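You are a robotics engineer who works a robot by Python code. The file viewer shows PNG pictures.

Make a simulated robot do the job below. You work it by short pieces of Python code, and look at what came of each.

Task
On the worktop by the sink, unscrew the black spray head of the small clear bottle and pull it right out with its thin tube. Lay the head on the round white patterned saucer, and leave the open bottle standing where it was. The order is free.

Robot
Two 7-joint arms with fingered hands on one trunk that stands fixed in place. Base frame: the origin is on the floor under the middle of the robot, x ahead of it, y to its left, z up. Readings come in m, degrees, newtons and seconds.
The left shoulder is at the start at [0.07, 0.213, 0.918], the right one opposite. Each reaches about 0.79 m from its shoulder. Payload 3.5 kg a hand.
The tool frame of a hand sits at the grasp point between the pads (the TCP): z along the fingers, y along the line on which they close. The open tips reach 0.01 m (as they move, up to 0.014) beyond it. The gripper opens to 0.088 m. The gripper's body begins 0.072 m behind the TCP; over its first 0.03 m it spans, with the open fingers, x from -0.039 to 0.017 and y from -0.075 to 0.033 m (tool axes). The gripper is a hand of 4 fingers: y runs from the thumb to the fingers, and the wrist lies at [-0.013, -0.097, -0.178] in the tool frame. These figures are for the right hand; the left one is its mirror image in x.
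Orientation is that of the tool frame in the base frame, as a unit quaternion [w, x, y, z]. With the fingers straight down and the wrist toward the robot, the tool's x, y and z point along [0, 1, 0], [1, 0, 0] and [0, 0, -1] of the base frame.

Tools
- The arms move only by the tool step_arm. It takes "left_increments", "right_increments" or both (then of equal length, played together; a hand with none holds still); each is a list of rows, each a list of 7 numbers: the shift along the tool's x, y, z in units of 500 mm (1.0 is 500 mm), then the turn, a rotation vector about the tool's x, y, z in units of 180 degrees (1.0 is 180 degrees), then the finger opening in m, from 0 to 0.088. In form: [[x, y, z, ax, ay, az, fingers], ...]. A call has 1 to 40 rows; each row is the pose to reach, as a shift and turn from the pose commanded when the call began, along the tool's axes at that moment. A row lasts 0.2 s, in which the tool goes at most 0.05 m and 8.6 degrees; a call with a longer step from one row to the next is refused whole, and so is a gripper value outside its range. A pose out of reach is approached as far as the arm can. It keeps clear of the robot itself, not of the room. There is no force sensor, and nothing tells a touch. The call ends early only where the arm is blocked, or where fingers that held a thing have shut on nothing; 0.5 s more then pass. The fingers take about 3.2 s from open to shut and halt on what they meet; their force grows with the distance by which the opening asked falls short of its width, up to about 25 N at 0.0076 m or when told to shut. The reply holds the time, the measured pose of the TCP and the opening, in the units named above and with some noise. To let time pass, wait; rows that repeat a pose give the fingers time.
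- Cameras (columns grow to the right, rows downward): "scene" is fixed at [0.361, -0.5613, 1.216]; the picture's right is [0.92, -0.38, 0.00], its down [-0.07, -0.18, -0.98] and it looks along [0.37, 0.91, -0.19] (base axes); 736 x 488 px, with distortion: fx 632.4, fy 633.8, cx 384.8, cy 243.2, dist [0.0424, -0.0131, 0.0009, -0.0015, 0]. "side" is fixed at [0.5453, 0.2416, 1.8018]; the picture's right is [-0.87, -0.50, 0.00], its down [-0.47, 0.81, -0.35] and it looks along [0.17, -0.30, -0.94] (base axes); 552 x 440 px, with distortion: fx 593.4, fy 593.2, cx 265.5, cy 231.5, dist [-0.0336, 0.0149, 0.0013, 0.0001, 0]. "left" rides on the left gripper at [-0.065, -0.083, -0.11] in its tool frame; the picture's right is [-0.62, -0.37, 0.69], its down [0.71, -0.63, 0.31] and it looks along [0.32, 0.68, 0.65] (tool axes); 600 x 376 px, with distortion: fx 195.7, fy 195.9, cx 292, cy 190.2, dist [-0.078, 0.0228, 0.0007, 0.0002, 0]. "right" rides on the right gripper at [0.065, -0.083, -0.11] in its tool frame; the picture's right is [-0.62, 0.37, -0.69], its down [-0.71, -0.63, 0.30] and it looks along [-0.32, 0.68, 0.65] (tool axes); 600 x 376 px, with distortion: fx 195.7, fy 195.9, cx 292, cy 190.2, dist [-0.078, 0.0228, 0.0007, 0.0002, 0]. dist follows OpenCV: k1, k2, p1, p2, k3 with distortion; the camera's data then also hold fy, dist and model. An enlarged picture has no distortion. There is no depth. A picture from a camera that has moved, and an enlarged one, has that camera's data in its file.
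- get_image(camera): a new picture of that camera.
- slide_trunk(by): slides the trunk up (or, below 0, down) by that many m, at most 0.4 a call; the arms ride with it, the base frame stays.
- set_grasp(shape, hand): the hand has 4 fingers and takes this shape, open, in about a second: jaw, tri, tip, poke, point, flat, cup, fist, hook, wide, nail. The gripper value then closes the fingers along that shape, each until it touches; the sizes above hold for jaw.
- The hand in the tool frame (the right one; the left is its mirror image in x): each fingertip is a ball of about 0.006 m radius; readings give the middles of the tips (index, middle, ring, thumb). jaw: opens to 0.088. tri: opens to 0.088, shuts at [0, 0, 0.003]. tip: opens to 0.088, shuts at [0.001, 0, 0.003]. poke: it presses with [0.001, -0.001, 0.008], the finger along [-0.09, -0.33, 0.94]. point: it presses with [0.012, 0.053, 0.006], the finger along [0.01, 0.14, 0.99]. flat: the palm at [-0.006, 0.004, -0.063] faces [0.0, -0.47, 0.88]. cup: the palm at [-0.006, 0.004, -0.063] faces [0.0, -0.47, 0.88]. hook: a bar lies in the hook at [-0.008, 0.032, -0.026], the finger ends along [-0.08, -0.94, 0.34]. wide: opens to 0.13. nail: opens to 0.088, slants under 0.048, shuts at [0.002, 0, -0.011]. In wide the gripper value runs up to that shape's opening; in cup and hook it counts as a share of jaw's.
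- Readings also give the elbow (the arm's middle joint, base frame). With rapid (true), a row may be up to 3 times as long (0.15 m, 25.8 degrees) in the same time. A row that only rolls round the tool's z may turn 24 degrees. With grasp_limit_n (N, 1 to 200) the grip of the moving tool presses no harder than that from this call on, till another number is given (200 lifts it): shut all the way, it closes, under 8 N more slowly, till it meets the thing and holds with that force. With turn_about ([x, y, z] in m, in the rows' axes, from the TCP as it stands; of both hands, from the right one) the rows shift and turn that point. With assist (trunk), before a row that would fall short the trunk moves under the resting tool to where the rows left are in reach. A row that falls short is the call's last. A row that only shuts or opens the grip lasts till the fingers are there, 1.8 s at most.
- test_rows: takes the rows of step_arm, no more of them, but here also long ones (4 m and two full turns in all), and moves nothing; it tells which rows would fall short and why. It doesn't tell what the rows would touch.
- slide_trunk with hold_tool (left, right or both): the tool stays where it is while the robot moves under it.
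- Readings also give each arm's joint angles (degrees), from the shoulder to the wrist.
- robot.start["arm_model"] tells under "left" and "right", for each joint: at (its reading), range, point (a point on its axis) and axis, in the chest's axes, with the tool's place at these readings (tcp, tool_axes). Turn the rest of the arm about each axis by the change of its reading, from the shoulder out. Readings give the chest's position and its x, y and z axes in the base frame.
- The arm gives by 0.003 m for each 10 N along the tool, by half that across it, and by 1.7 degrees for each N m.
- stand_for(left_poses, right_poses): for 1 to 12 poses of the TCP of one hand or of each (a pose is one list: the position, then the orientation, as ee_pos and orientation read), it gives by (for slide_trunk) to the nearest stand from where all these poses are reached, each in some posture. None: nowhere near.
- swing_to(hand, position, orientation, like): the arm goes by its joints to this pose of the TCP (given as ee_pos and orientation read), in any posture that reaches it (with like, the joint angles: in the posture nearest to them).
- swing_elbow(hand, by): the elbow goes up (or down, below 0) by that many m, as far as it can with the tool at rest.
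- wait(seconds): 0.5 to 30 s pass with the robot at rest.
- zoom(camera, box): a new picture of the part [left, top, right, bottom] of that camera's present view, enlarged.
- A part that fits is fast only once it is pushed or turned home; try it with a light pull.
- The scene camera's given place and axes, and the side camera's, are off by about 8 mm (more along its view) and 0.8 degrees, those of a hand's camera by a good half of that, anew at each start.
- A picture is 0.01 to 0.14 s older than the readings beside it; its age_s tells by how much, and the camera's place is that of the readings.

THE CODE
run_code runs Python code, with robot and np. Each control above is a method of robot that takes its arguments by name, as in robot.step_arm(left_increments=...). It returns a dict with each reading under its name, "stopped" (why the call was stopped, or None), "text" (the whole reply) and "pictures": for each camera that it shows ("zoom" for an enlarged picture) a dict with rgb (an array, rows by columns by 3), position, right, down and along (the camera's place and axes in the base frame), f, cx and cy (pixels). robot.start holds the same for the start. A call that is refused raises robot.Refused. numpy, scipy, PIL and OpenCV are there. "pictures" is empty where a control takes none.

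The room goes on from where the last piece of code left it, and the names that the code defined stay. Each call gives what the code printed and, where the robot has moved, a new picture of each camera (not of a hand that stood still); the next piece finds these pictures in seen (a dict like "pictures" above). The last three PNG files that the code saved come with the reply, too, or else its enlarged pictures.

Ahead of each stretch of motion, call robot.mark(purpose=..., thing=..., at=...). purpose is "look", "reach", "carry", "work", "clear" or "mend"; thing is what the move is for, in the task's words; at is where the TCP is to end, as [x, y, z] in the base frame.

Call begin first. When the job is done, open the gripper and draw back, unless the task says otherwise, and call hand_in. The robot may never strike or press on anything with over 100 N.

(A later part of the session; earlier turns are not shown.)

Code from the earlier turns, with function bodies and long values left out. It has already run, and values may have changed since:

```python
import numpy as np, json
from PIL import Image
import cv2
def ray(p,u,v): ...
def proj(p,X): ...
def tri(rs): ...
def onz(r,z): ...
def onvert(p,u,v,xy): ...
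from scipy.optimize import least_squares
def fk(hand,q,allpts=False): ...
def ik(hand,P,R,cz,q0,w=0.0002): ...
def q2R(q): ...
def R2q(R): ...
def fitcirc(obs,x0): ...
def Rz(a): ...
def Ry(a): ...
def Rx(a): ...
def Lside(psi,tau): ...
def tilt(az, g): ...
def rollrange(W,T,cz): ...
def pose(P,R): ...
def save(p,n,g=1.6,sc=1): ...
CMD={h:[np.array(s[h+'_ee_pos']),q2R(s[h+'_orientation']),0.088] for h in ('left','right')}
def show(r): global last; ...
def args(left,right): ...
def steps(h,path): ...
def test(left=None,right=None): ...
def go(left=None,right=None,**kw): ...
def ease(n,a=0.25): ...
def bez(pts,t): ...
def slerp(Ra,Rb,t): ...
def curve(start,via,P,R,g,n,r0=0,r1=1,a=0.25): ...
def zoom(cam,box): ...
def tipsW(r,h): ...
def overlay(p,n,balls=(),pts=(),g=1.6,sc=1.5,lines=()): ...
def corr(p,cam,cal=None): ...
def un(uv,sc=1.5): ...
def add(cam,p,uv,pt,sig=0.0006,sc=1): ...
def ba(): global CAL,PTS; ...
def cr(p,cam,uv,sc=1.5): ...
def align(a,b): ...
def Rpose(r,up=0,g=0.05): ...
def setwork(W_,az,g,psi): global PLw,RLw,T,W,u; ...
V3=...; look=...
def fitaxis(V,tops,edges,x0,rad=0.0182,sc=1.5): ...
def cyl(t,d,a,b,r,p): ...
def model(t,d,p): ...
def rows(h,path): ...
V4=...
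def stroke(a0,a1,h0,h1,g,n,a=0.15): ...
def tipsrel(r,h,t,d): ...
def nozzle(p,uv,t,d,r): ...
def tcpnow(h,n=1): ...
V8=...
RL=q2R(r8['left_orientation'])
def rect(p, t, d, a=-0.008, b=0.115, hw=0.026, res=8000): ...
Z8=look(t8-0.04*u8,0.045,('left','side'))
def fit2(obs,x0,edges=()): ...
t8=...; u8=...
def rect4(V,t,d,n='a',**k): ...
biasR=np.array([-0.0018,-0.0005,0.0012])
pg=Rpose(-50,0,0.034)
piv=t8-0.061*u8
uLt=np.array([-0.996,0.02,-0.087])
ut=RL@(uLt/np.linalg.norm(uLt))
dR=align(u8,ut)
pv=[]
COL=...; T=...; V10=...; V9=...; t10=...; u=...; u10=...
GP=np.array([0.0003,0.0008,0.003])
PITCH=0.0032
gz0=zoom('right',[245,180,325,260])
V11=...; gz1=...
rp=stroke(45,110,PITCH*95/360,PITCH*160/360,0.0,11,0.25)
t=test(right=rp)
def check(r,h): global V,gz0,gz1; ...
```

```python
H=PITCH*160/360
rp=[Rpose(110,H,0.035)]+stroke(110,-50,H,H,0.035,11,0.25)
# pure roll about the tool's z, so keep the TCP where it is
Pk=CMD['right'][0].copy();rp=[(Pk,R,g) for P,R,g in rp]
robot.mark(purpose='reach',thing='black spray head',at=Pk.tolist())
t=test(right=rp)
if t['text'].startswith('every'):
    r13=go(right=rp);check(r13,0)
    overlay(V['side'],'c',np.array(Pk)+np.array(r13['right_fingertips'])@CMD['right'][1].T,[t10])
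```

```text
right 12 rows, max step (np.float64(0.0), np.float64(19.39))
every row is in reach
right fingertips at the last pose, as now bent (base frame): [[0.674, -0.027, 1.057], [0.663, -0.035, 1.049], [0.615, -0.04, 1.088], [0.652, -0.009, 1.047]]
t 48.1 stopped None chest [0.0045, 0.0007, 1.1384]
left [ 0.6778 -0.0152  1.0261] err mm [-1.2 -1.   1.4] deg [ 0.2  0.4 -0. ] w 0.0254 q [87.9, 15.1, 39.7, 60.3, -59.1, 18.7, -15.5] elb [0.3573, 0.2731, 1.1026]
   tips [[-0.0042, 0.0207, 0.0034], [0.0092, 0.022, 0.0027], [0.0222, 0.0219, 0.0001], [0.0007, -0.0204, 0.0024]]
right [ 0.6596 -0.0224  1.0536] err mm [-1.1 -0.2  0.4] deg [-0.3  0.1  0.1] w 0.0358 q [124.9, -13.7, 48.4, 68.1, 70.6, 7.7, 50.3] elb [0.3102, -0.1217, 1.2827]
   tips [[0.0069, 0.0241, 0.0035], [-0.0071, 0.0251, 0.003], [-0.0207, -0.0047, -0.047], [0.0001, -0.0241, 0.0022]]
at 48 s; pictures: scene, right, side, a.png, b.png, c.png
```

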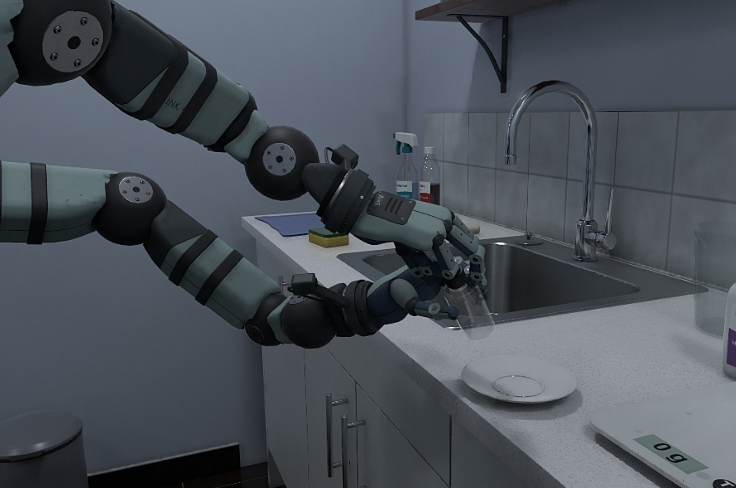

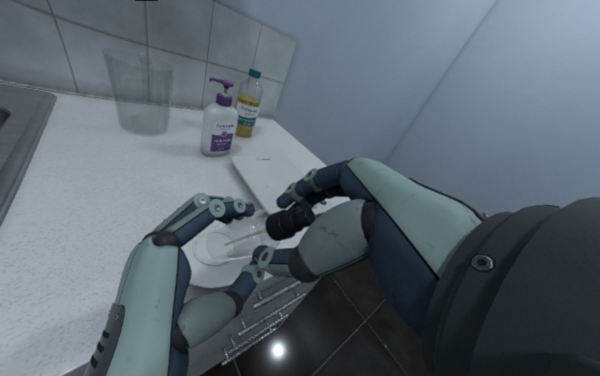

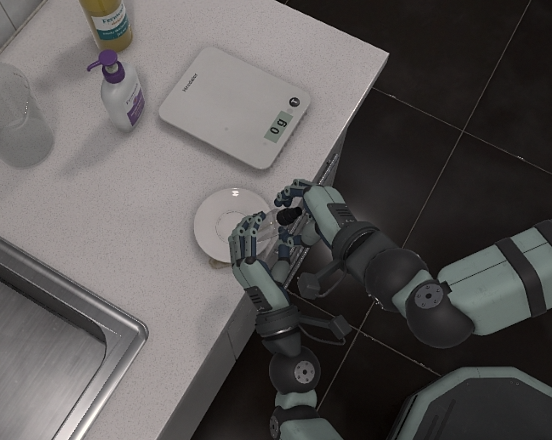

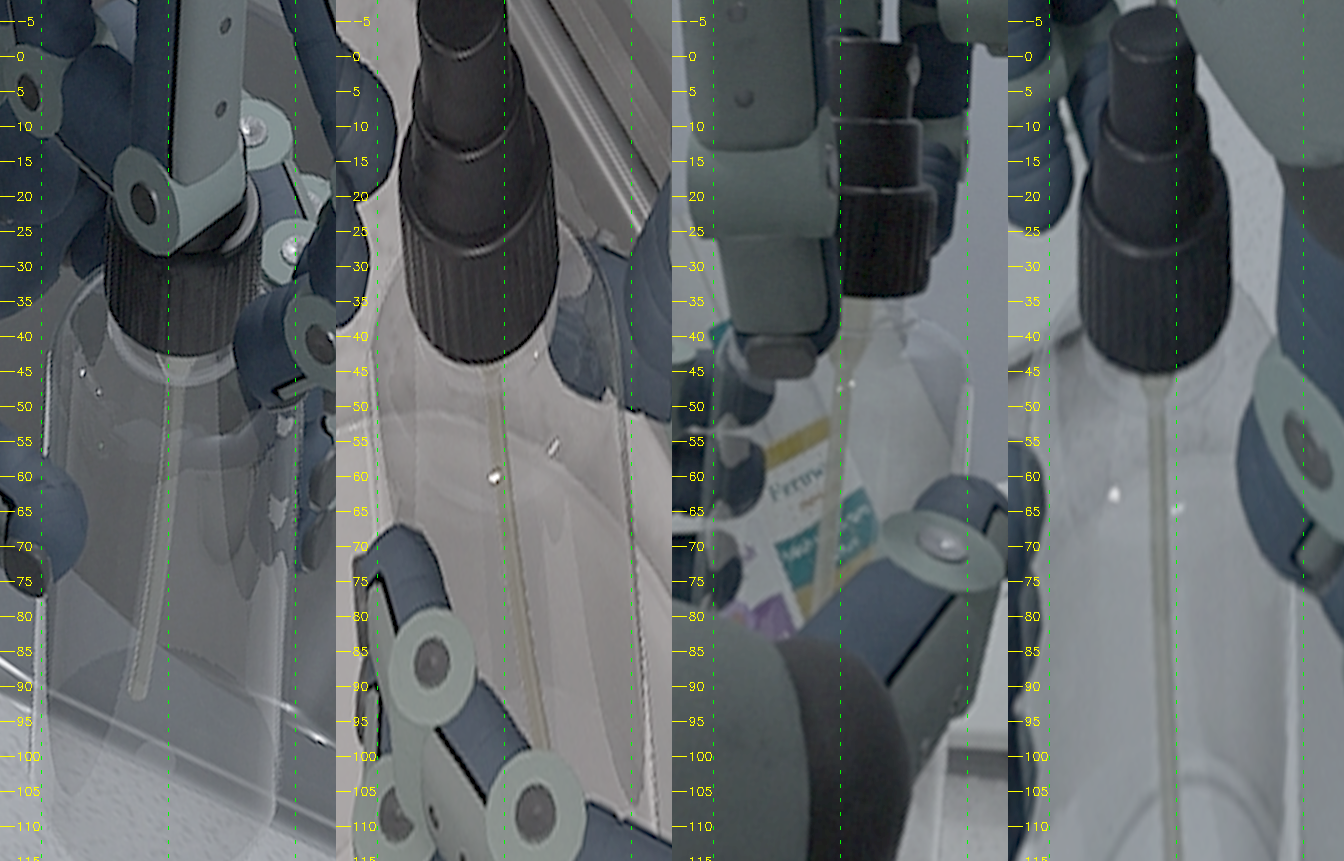

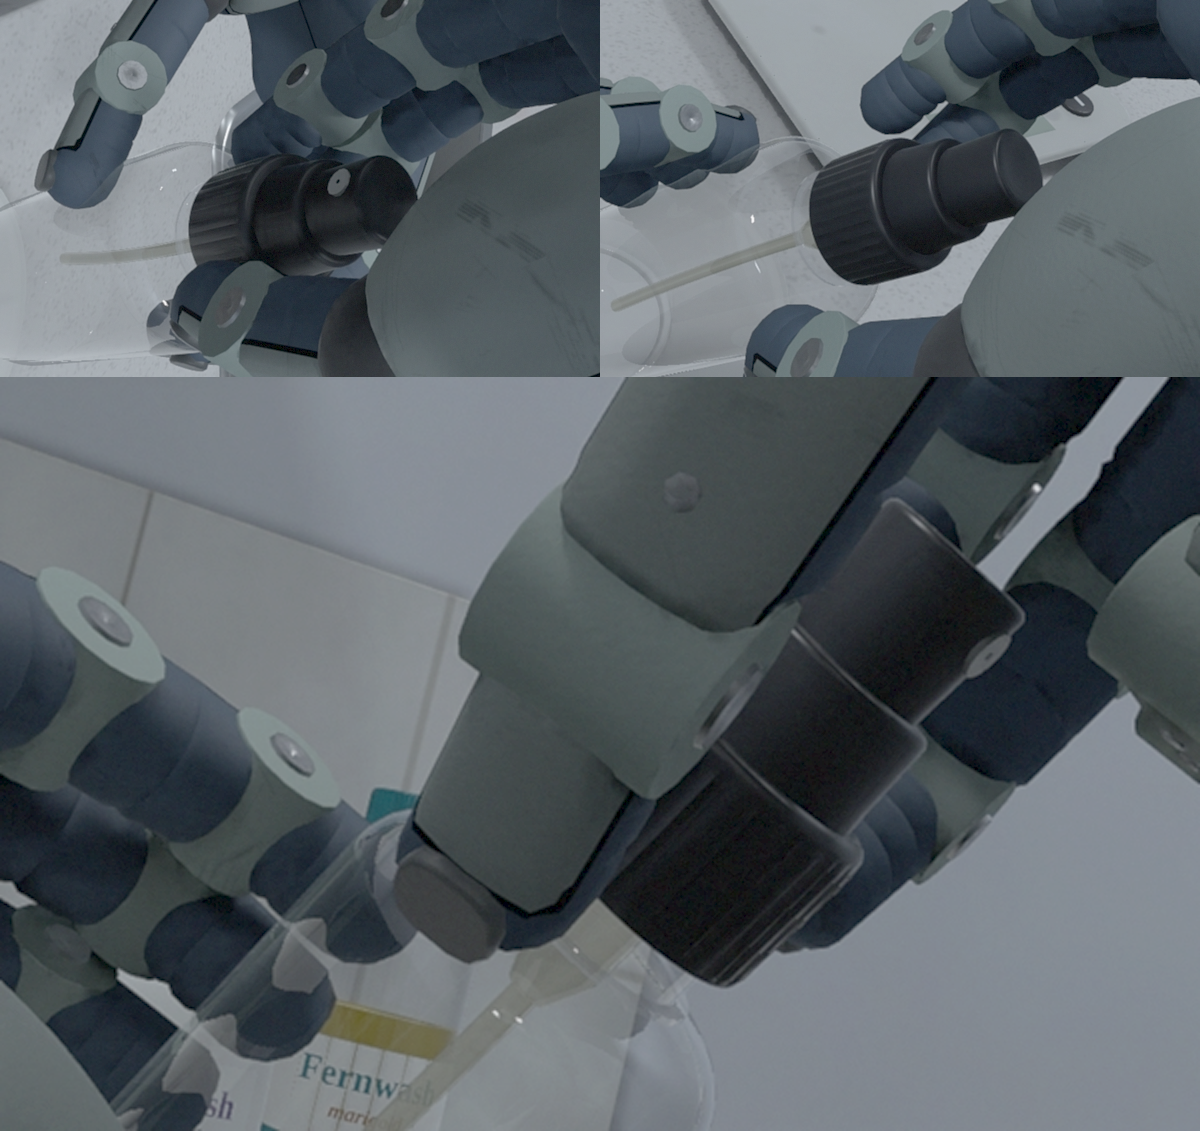

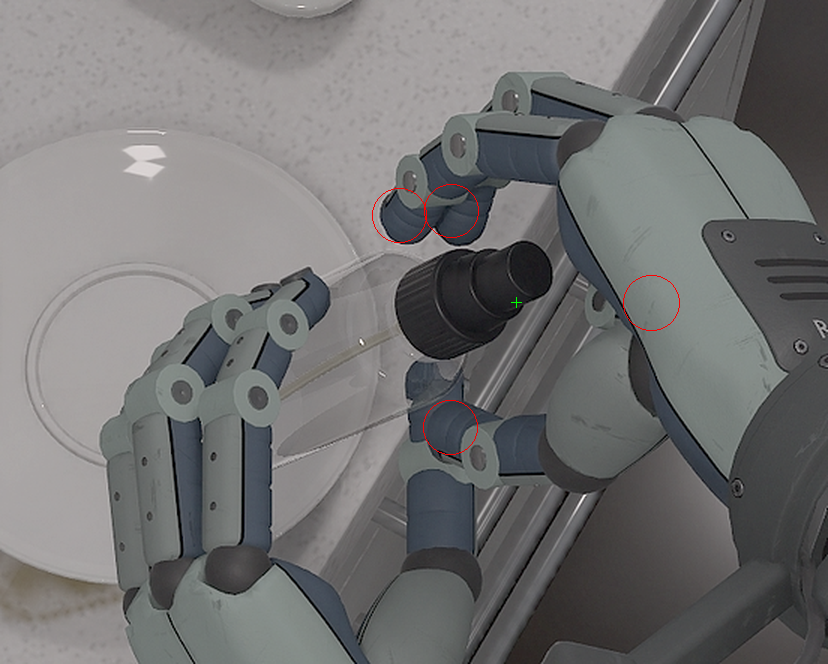

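```python
def refit(V,t,d,obs,tops=()):
    # obs: camera, depth mm in the rectified strip, column in px from the strip's middle
    pl=[]
    for c,dep,px in obs:
        p=V[c];n=np.cross(t-p['position'],d);n/=np.linalg.norm(n);X=t-dep/1000*d+px/7000*n;e=X-p['position'];pl.append((p['position'],e/np.linalg.norm(e),1 if c in('scene','side') else .4))
    def f(x):
        tt=x[:3];dd=x[3:]/np.linalg.norm(x[3:]);e=[]
        for o,r_,w in pl:
            n=np.cross(r_,dd);e.append(w*(tt-o)@n/np.linalg.norm(n))
        for c,uv in tops:
            o,r_=ray(V[c],*un(uv));e+=list(np.cross(tt-o,r_))
        e+=[np.linalg.norm(x[3:])-1,0.05*(tt-t)@d];return np.array(e)
    r=least_squares(f,np.r_[t,d]);print('res',(r.fun*1000).round(1));return r.x[:3],r.x[3:]/np.linalg.norm(r.x[3:])
t13,u13=refit(V,t10,u10,[('scene',28,15),('scene',60,3),('scene',100,-11),('side',22,-25),('side',50,-10),('side',105,8),('left',3,35),('right',25,-21),('right',0,-23)],[('side',(530,268))])
PL=np.array([0.6776,-0.0147,1.0258]);RL=q2R(r13['left_orientation']);rr=dict(r13);rr['left_ee_pos']=PL
print(t13,u13,np.degrees(np.arccos(u13@u10)),'rise',(t13-t10)@u10,'in left',RL.T@(t13-PL),RL.T@u13);tipsrel(rr,'left',t13,u13)
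rect4(V,t13,u13)
```

```text
res [ 0.4  0.3  0.  -0.3 -0.6  0.5 -0.5  0.9  0.7 -0.3 -0.4  0.1 -0.   0.1]
[ 0.6464 -0.033   1.0767] [-0.5035 -0.2124  0.8375] 4.212224873463786 rise 0.002982861577520708 in left [-0.0623  0.001   0.0038] [-0.9989  0.0433 -0.0183]
left below top 0.0572 radius 0.0222 angle 4
left below top 0.0705 radius 0.0242 angle 6
left below top 0.0834 radius 0.0251 angle 12
left below top 0.0638 radius 0.0189 angle 172
at 48 s; pictures: a.png
```

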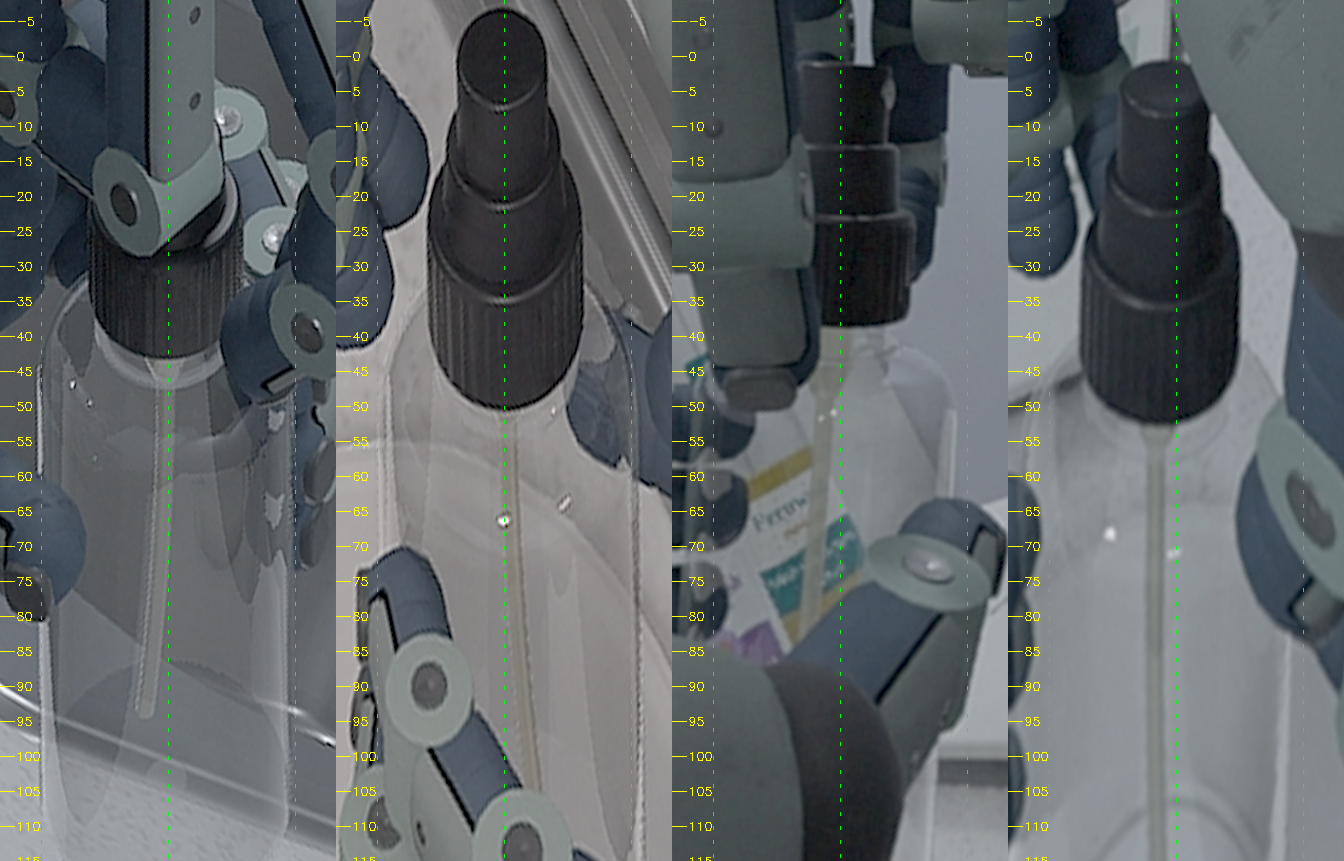

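```python
LC=[V_['left'] for V_ in (V3,V4,V8,Z8,V9,V10,V11,V)]
print(np.array([p['position'] for p in LC]))
LFIX={k:np.mean([p[k] for p in LC[2:]],0) for k in ('position','right','down','along')}
def lookf(X,half=0.075):
    V=look(X,half);V['left']={**V['left'],**LFIX};return V
Vs=V['side'];V=lookf(t10-0.04*u10)
t14,u14=refit(V,t13,u13,[('scene',28,-1),('scene',60,-2),('scene',100,-4),('side',28,0),('side',52,9),('side',75,7),('side',105,10)],[('side',(530,268))])
print(t14,u14,'in left',RL.T@(t14-PL),RL.T@u14);tipsrel(rr,'left',t14,u14)
rect4(V,t14,u14)
```

```text
[[0.5426 0.0544 1.0372]
 [0.5427 0.0546 1.0373]
 [0.5422 0.0533 1.0349]
 [0.5422 0.0533 1.0349]
 [0.5422 0.0535 1.0349]
 [0.5434 0.0553 1.0364]
 [0.5425 0.0543 1.0354]
 [0.5422 0.055  1.036 ]]
res [ 0.  -0.   0.   0.2 -0.6  0.1  0.2 -0.1 -0.1  0.   0.  -0.1]
[ 0.6469 -0.0338  1.0753] [-0.5087 -0.2665  0.8187] in left [-0.0612  0.0005  0.0048] [-0.9993  0.0171  0.0329]
left below top 0.0566 radius 0.0212 angle -1
left below top 0.0700 radius 0.0227 angle -1
left below top 0.0831 radius 0.0229 angle 5
left below top 0.0622 radius 0.0198 angle 179
at 48 s; pictures: a.png
```

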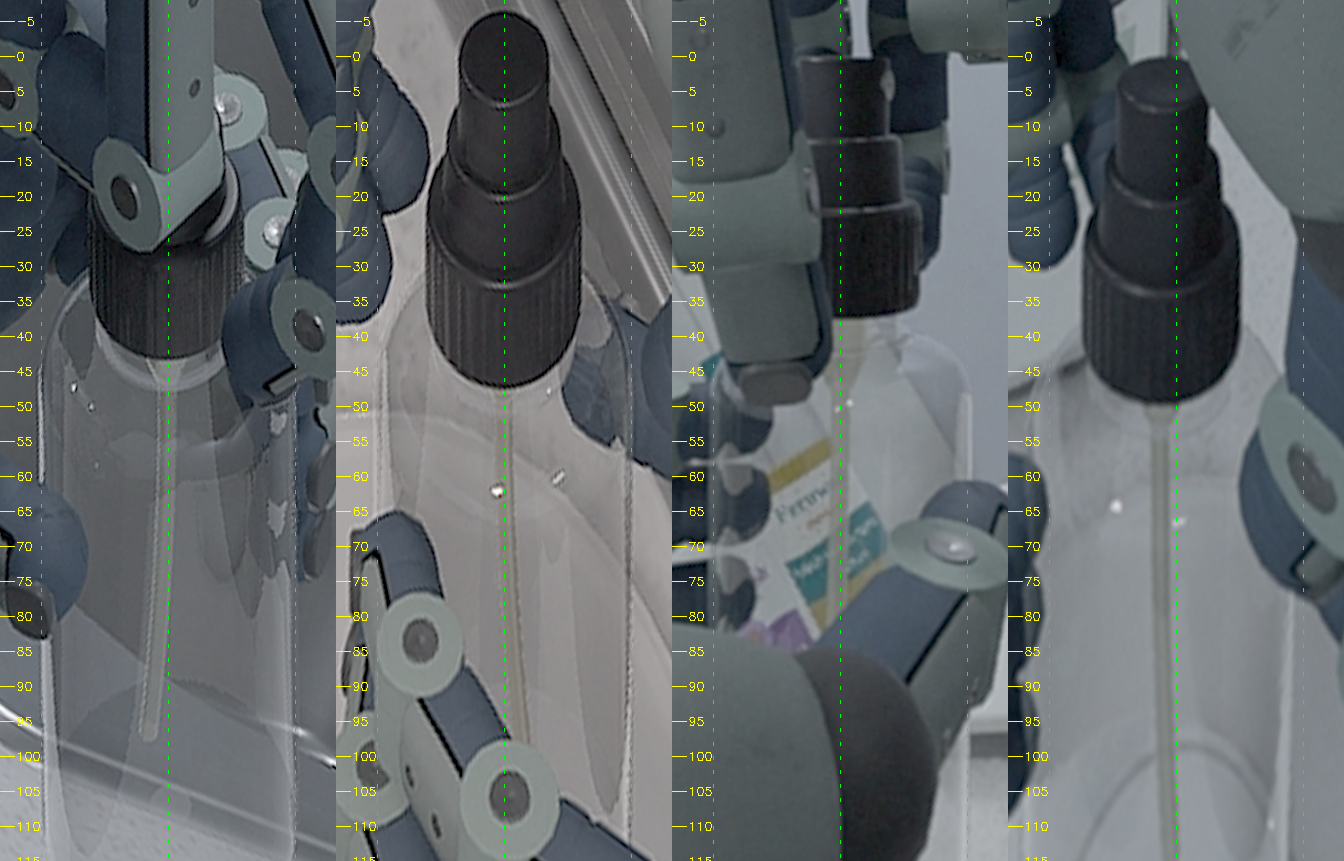

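```python
biasR=np.array([-0.0014,-0.0002,0.0008]);GP=np.array([0,0,0.003])
T=align(u,u14)@T;u=T[:,2];COL=t14-0.0285*u;W=COL-biasR
t10,u10=t14.copy(),u14.copy()
pg=Rpose(-50,0,0.030)
rp=curve(CMD['right'],[],pg[0],pg[1],pg[2],3,a=0.3)+[Rpose(-50,0,0.0)]
st=stroke(-50,105,0,PITCH*155/360,0.0,22,0.15)
for i,k in zip((-4,-3,-2,-1),(0.0004,0.0008,0.0012,0.0015)): st[i]=(st[i][0]+k*u,st[i][1],0.0)
def check(r,h):
    global V,gz0,gz1
    V=lookf(t10-0.04*u,0.075);rect4(V,t10,u10,'a')
    gz0=gz1;gz1=zoom('right',[245,180,325,260]);gl=zoom('left',[280,145,360,225])
    Image.fromarray((255*(np.vstack([np.hstack([gz0['rgb'],gz1['rgb']]),cv2.resize(gl['rgb'],None,fx=2,fy=2,interpolation=cv2.INTER_CUBIC)])/255)**.55).astype(np.uint8)).save('b.png')
t=test(right=rp+st+[Rpose(118)])
if t['text'].startswith('every'):
    r14=go(right=rp,grasp_limit_n=12);gz1=zoom('right',[245,180,325,260])
    if r14['stopped'] is None and 0.012<r14['right_gripper_width']<0.02:
        robot.mark(purpose='work',thing='black spray head',at=st[-1][0].tolist())
        r15=go(right=st);check(r15,0)
```

```text
right 27 rows, max step (np.float64(0.0029), np.float64(13.0))
every row is in reach
right fingertips at the last pose, as now bent (base frame): [[0.646, -0.007, 1.046], [0.655, -0.002, 1.055], [0.653, -0.034, 1.104], [0.673, -0.047, 1.053]]
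t 50.5 stopped None chest [0.0045, 0.0004, 1.1384]
left [ 0.6778 -0.0154  1.026 ] err mm [-1.2 -1.2  1.3] deg [ 0.2  0.4 -0. ] w 0.0255 q [87.9, 15.1, 39.7, 60.3, -59.2, 18.7, -15.5] elb [0.3573, 0.2731, 1.1026]
   tips [[-0.0042, 0.0207, 0.0034], [0.0086, 0.021, 0.0029], [0.0222, 0.0219, 0.0001], [-0.0006, -0.021, 0.0019]]
right [ 0.6591 -0.0265  1.0546] err mm [-2.1  0.3  0.9] deg [-0.2  0.2  0.2] w 0.0147 q [126.4, -6.5, 50.6, 74.7, 64.7, 9.5, 50.0] elb [0.3151, -0.1564, 1.2951]
   tips [[0.0077, 0.0139, 0.0038], [-0.0085, 0.0142, 0.0026], [-0.0212, -0.0054, -0.0501], [-0.0005, -0.0145, 0.0021]]
t 55.9 stopped None chest [0.005, -0.0004, 1.1376]
left [ 0.6778 -0.016   1.0261] err mm [-1.2 -1.8  1.4] deg [0.1 0.3 0.2] w 0.0255 q [87.9, 15.1, 39.6, 60.4, -59.2, 18.7, -15.5] elb [0.3573, 0.2731, 1.1026]
   tips [[-0.0042, 0.0207, 0.0034], [0.0086, 0.021, 0.0029], [0.0222, 0.0219, 0.0001], [-0.0001, -0.0216, 0.0028]]
right [ 0.6585 -0.0263  1.0565] err mm [-1.3  1.2  0.5] deg [ 0.4 -0.2  0.2] w 0.0142 q [117.1, 4.9, 10.0, 46.3, -55.4, -38.0, -71.8] elb [0.3429, -0.2333, 1.2459]
   tips [[0.0077, 0.0129, 0.0041], [-0.0061, 0.0124, 0.0029], [-0.021, -0.0032, -0.0548], [0.0005, -0.0151, 0.002]]
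at 56 s; pictures: scene, right, side, a.png, b.png
```

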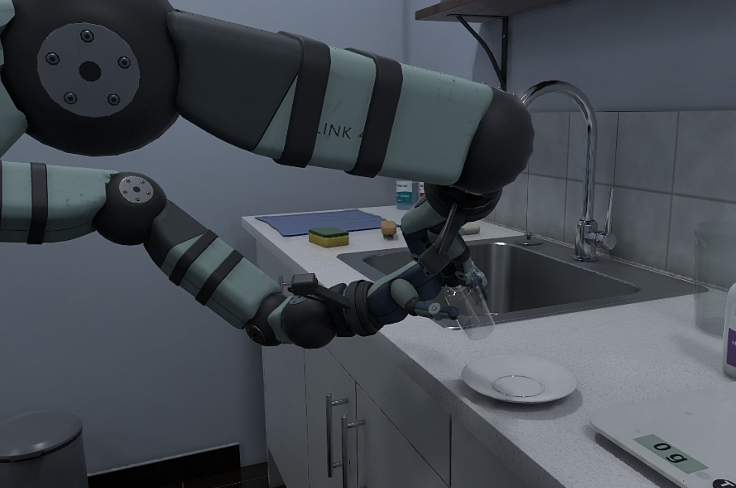

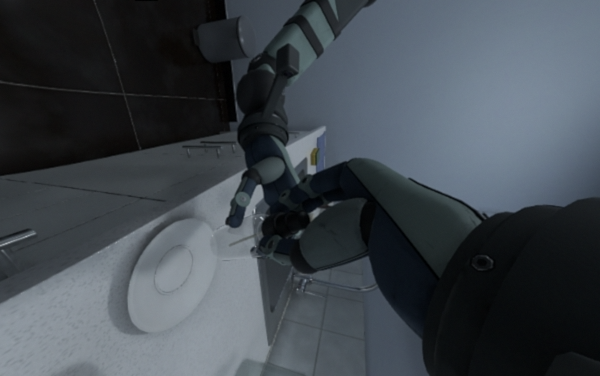

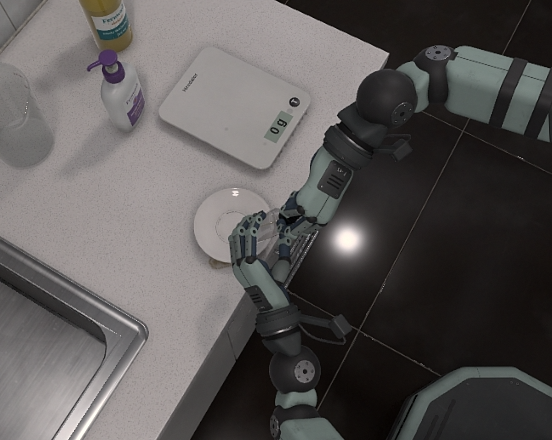

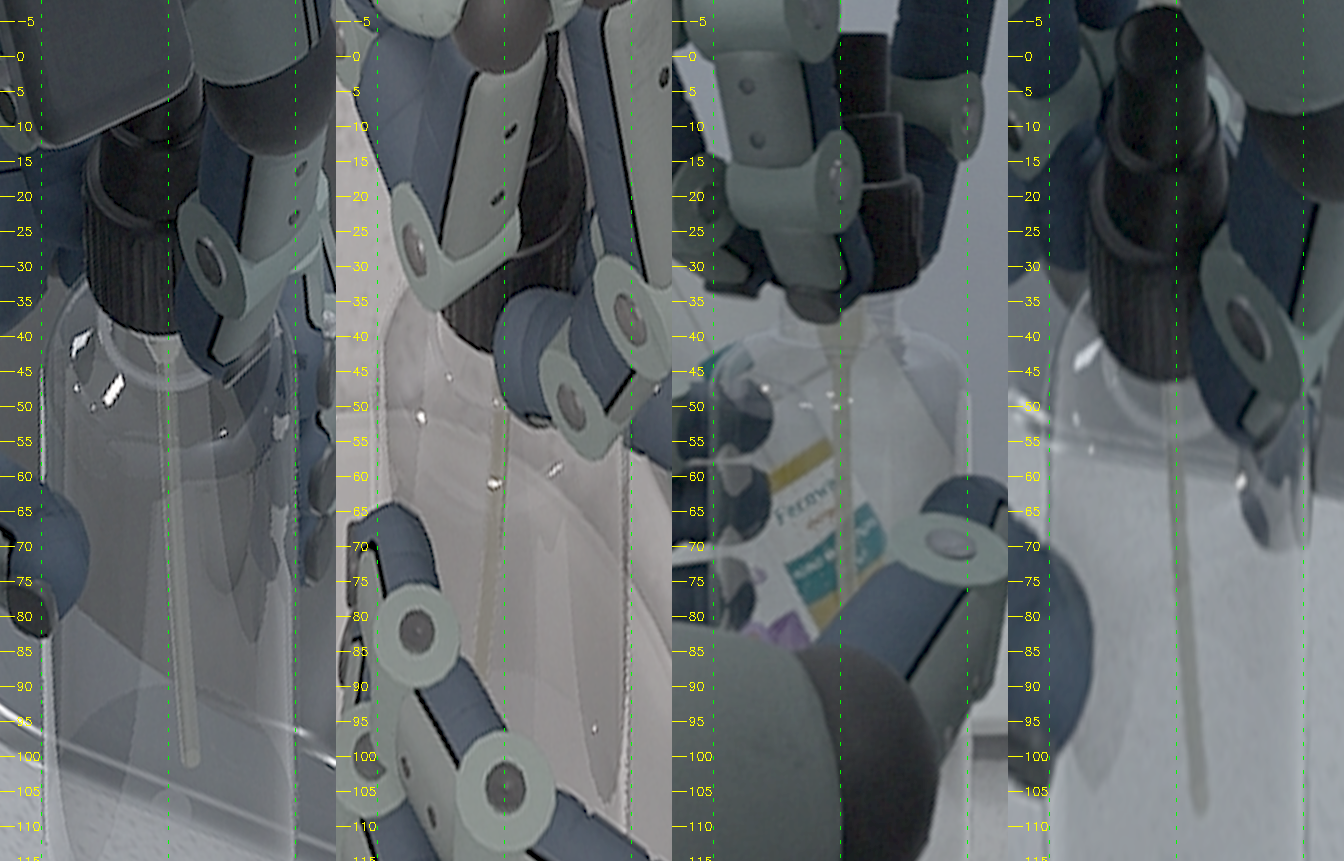

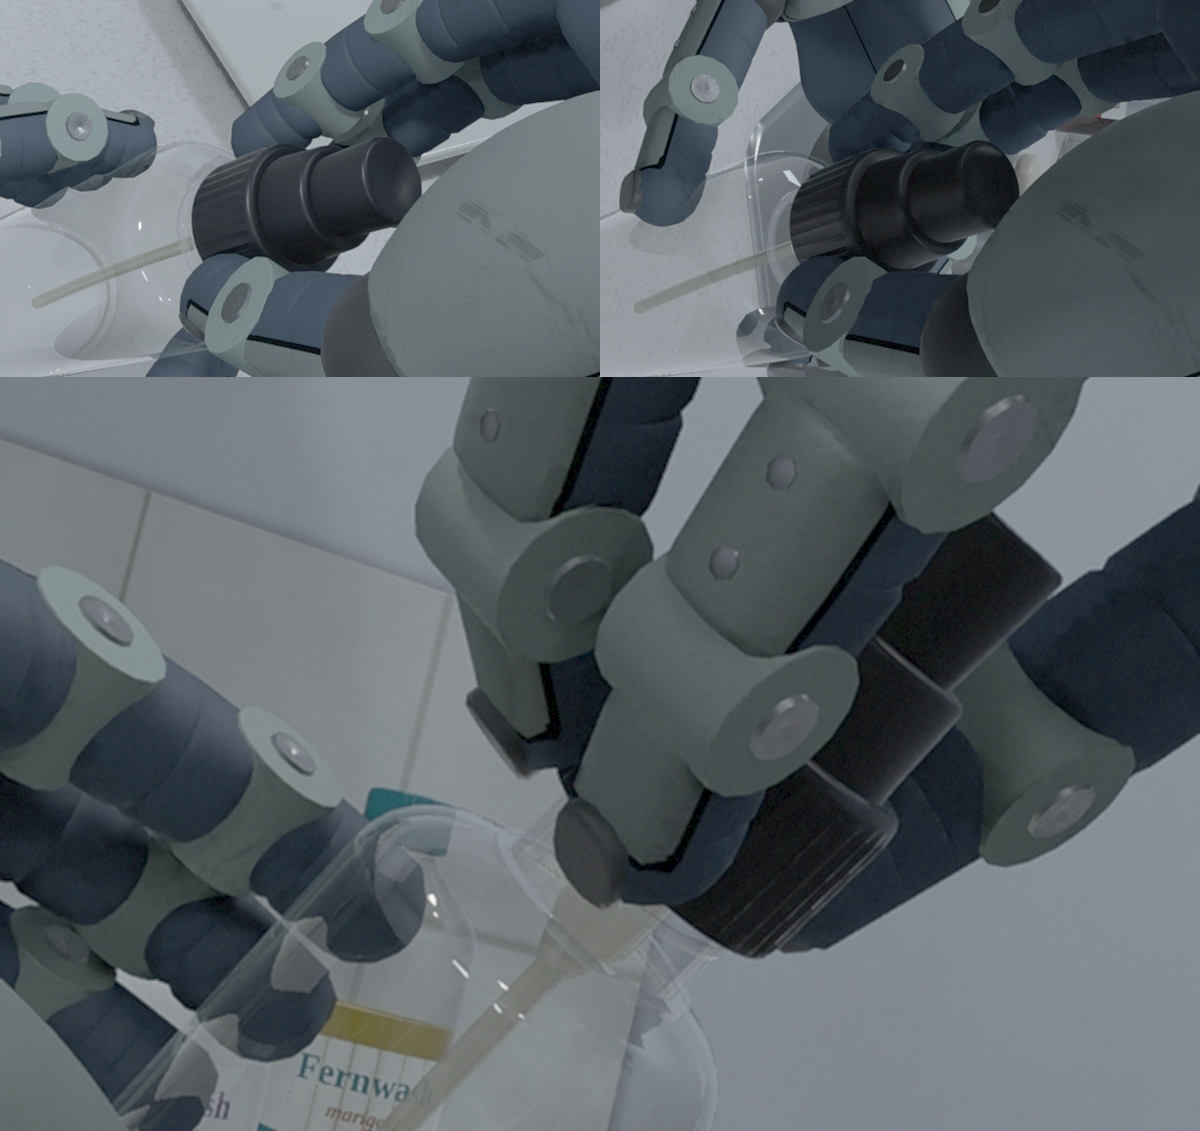

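```python
P_,R_,_=CMD['right']
rp=[(P_+0.088*t_*u,R_,0.0) for t_ in ease(12,0.35)]
robot.mark(purpose='work',thing='black spray head',at=rp[-1][0].tolist())
t=test(right=rp)
if t['text'].startswith('every'):
    first=rp[:3]
    print([round(float((p[0]-P_)@u),4) for p in rp])
    r16=go(right=first);check(r16,0)
```

```text
right 12 rows, max step (np.float64(0.0113), np.float64(0.0))
every row is in reach
right fingertips at the last pose, as now bent (base frame): [[0.605, -0.039, 1.122], [0.617, -0.036, 1.131], [0.603, -0.065, 1.184], [0.619, -0.064, 1.125]]
[0.0013, 0.0054, 0.0121, 0.0215, 0.0327, 0.044, 0.0553, 0.0665, 0.0759, 0.0826, 0.0867, 0.088]
t 56.9 stopped None chest [0.0047, -0.0004, 1.1376]
left [ 0.6778 -0.0159  1.0262] err mm [-1.2 -1.7  1.5] deg [ 0.   0.3 -0. ] w 0.0255 q [87.9, 15.1, 39.7, 60.4, -59.2, 18.7, -15.5] elb [0.3573, 0.2731, 1.1026]
   tips [[-0.0042, 0.0207, 0.0034], [0.0086, 0.021, 0.0029], [0.0222, 0.0219, 0.0001], [-0.0001, -0.0216, 0.0028]]
right [ 0.653  -0.0303  1.0653] err mm [-0.6  0.4 -0.6] deg [ 0.2 -0.1  0.1] w 0.0143 q [119.6, 5.1, 8.7, 49.2, -56.2, -37.0, -71.6] elb [0.3396, -0.2364, 1.2577]
   tips [[0.0077, 0.0129, 0.0041], [-0.0061, 0.0124, 0.0029], [-0.021, -0.0032, -0.0548], [0.0012, -0.0155, 0.002]]
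at 57 s; pictures: scene, right, side, a.png, b.png
```

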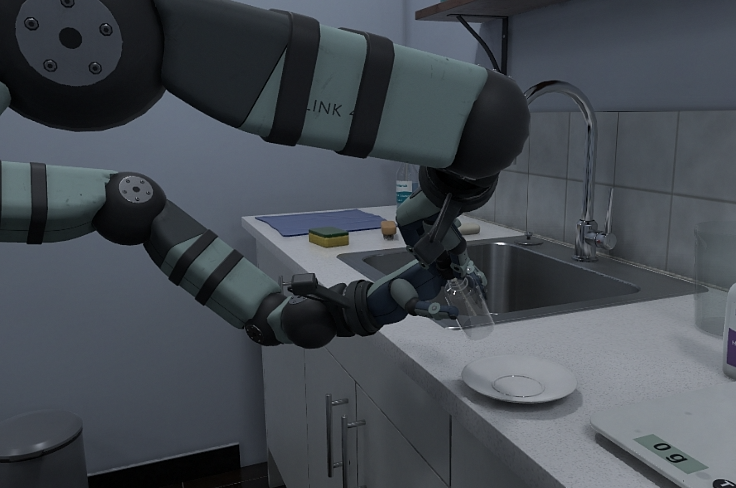

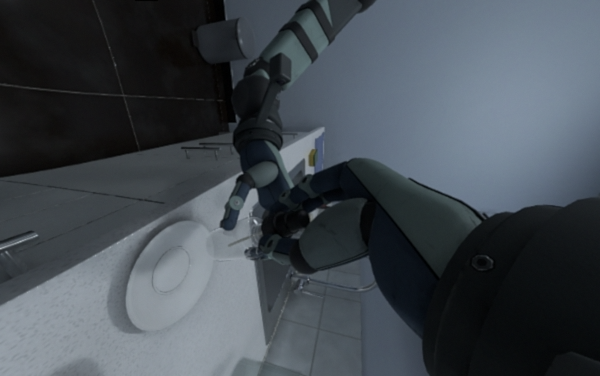

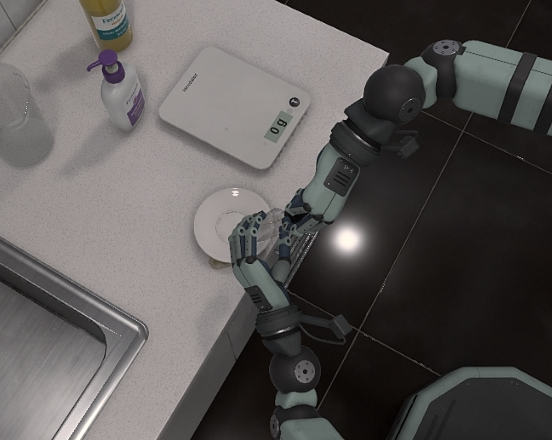

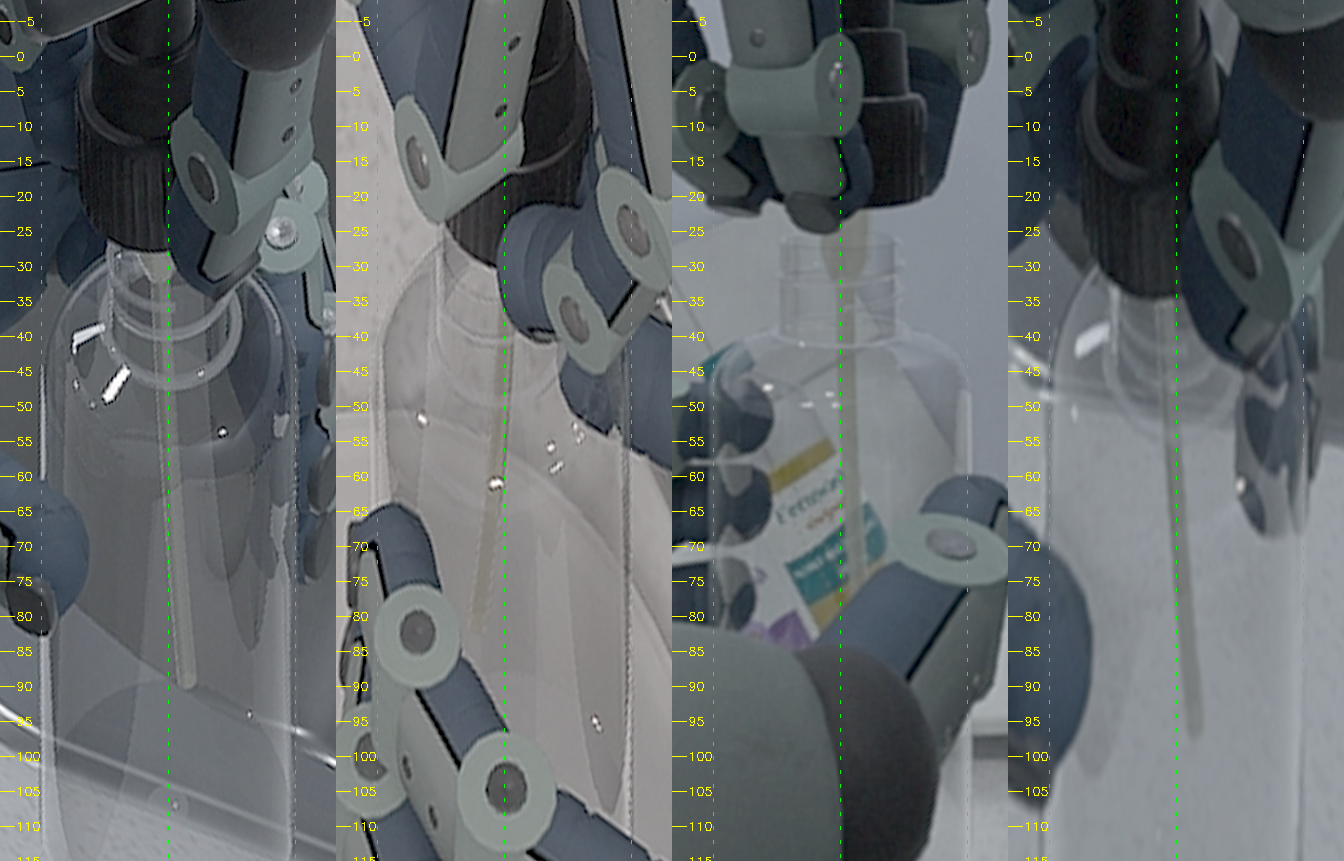

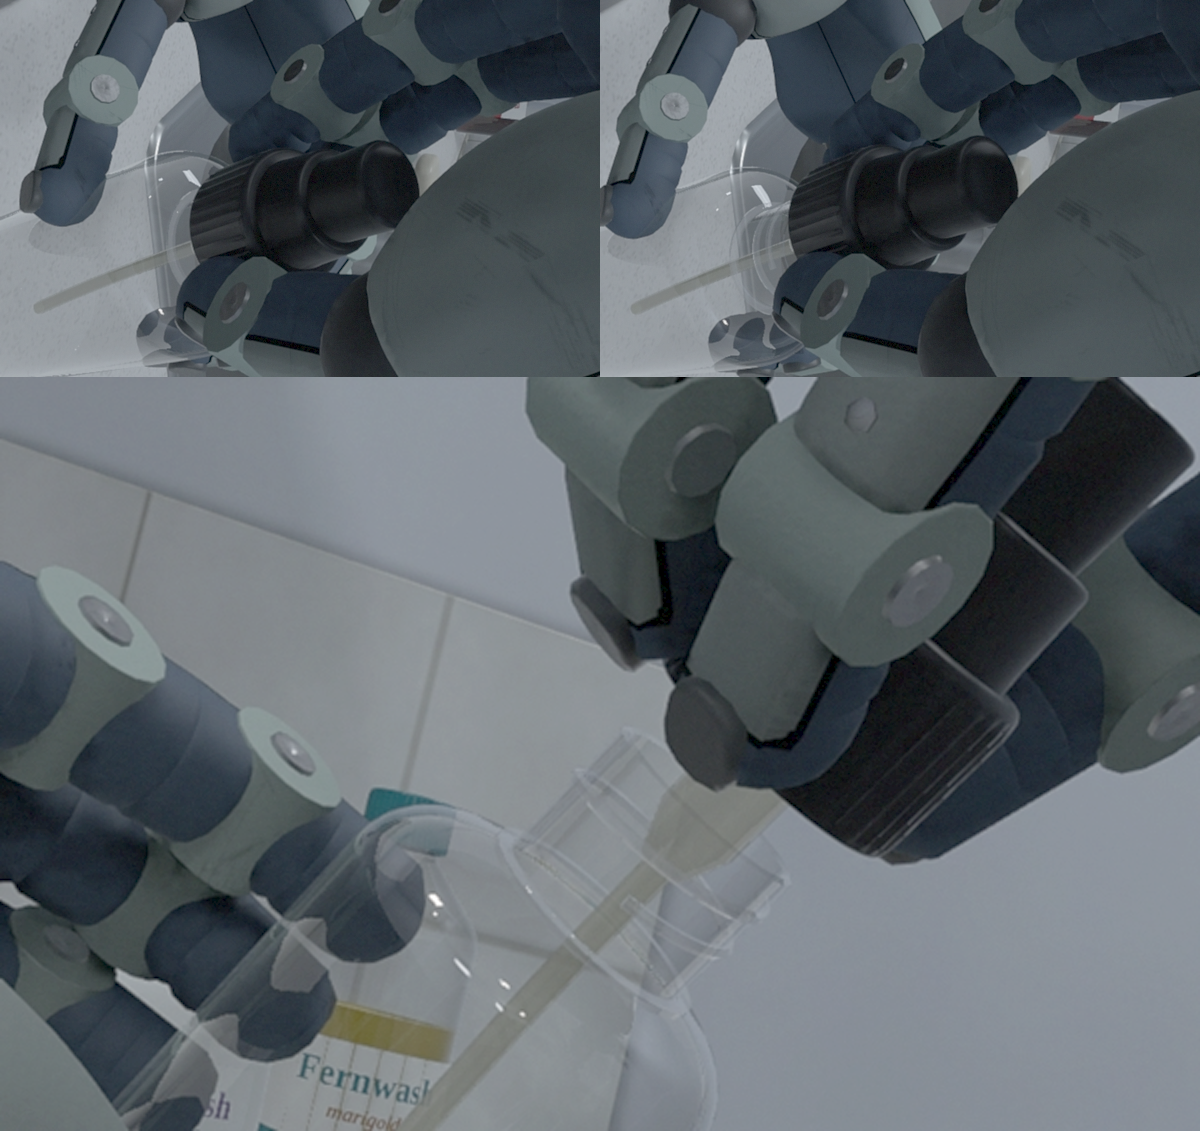

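```python
P_,R_,_=CMD['right']
rp=[(P_+0.078*t_*u,R_,0.0) for t_ in ease(8,0.3)]
r17=go(right=rp)
PR=np.array(r17['right_ee_pos']);RR=q2R(r17['right_orientation'])
V17=lookf(PR+0.04*RR[:,2],0.08)
for c,nm in (('scene','a'),('side','b'),('left','c')): overlay(V17[c],nm,tipsW(r17,'right'),[PR+0.076*RR[:,2],PR-0.025*RR[:,2]],g=1.8)
```

```text
t 58.9 stopped None chest [0.0048, -0.0005, 1.1376]
left [ 0.6781 -0.0161  1.0259] err mm [-0.9 -1.9  1.2] deg [ 0.   0.3 -0. ] w 0.0255 q [87.9, 15.1, 39.7, 60.3, -59.1, 18.7, -15.4] elb [0.3573, 0.2731, 1.1026]
   tips [[-0.0042, 0.0207, 0.0034], [0.0086, 0.021, 0.0029], [0.0227, 0.0217, -0.0002], [-0.0001, -0.0216, 0.0028]]
right [ 0.6126 -0.051   1.1278] err mm [-1.3  0.5 -2. ] deg [ 0.3 -0.1  0.2] w 0.0137 q [134.0, 7.0, 4.1, 62.9, -59.9, -36.2, -69.8] elb [0.2971, -0.2456, 1.3203]
   tips [[0.0077, 0.0129, 0.0041], [-0.0061, 0.0124, 0.0029], [-0.021, -0.0032, -0.0548], [-0.0005, -0.0146, 0.0034]]
at 59 s; pictures: scene, right, side, a.png, b.png, c.png
```

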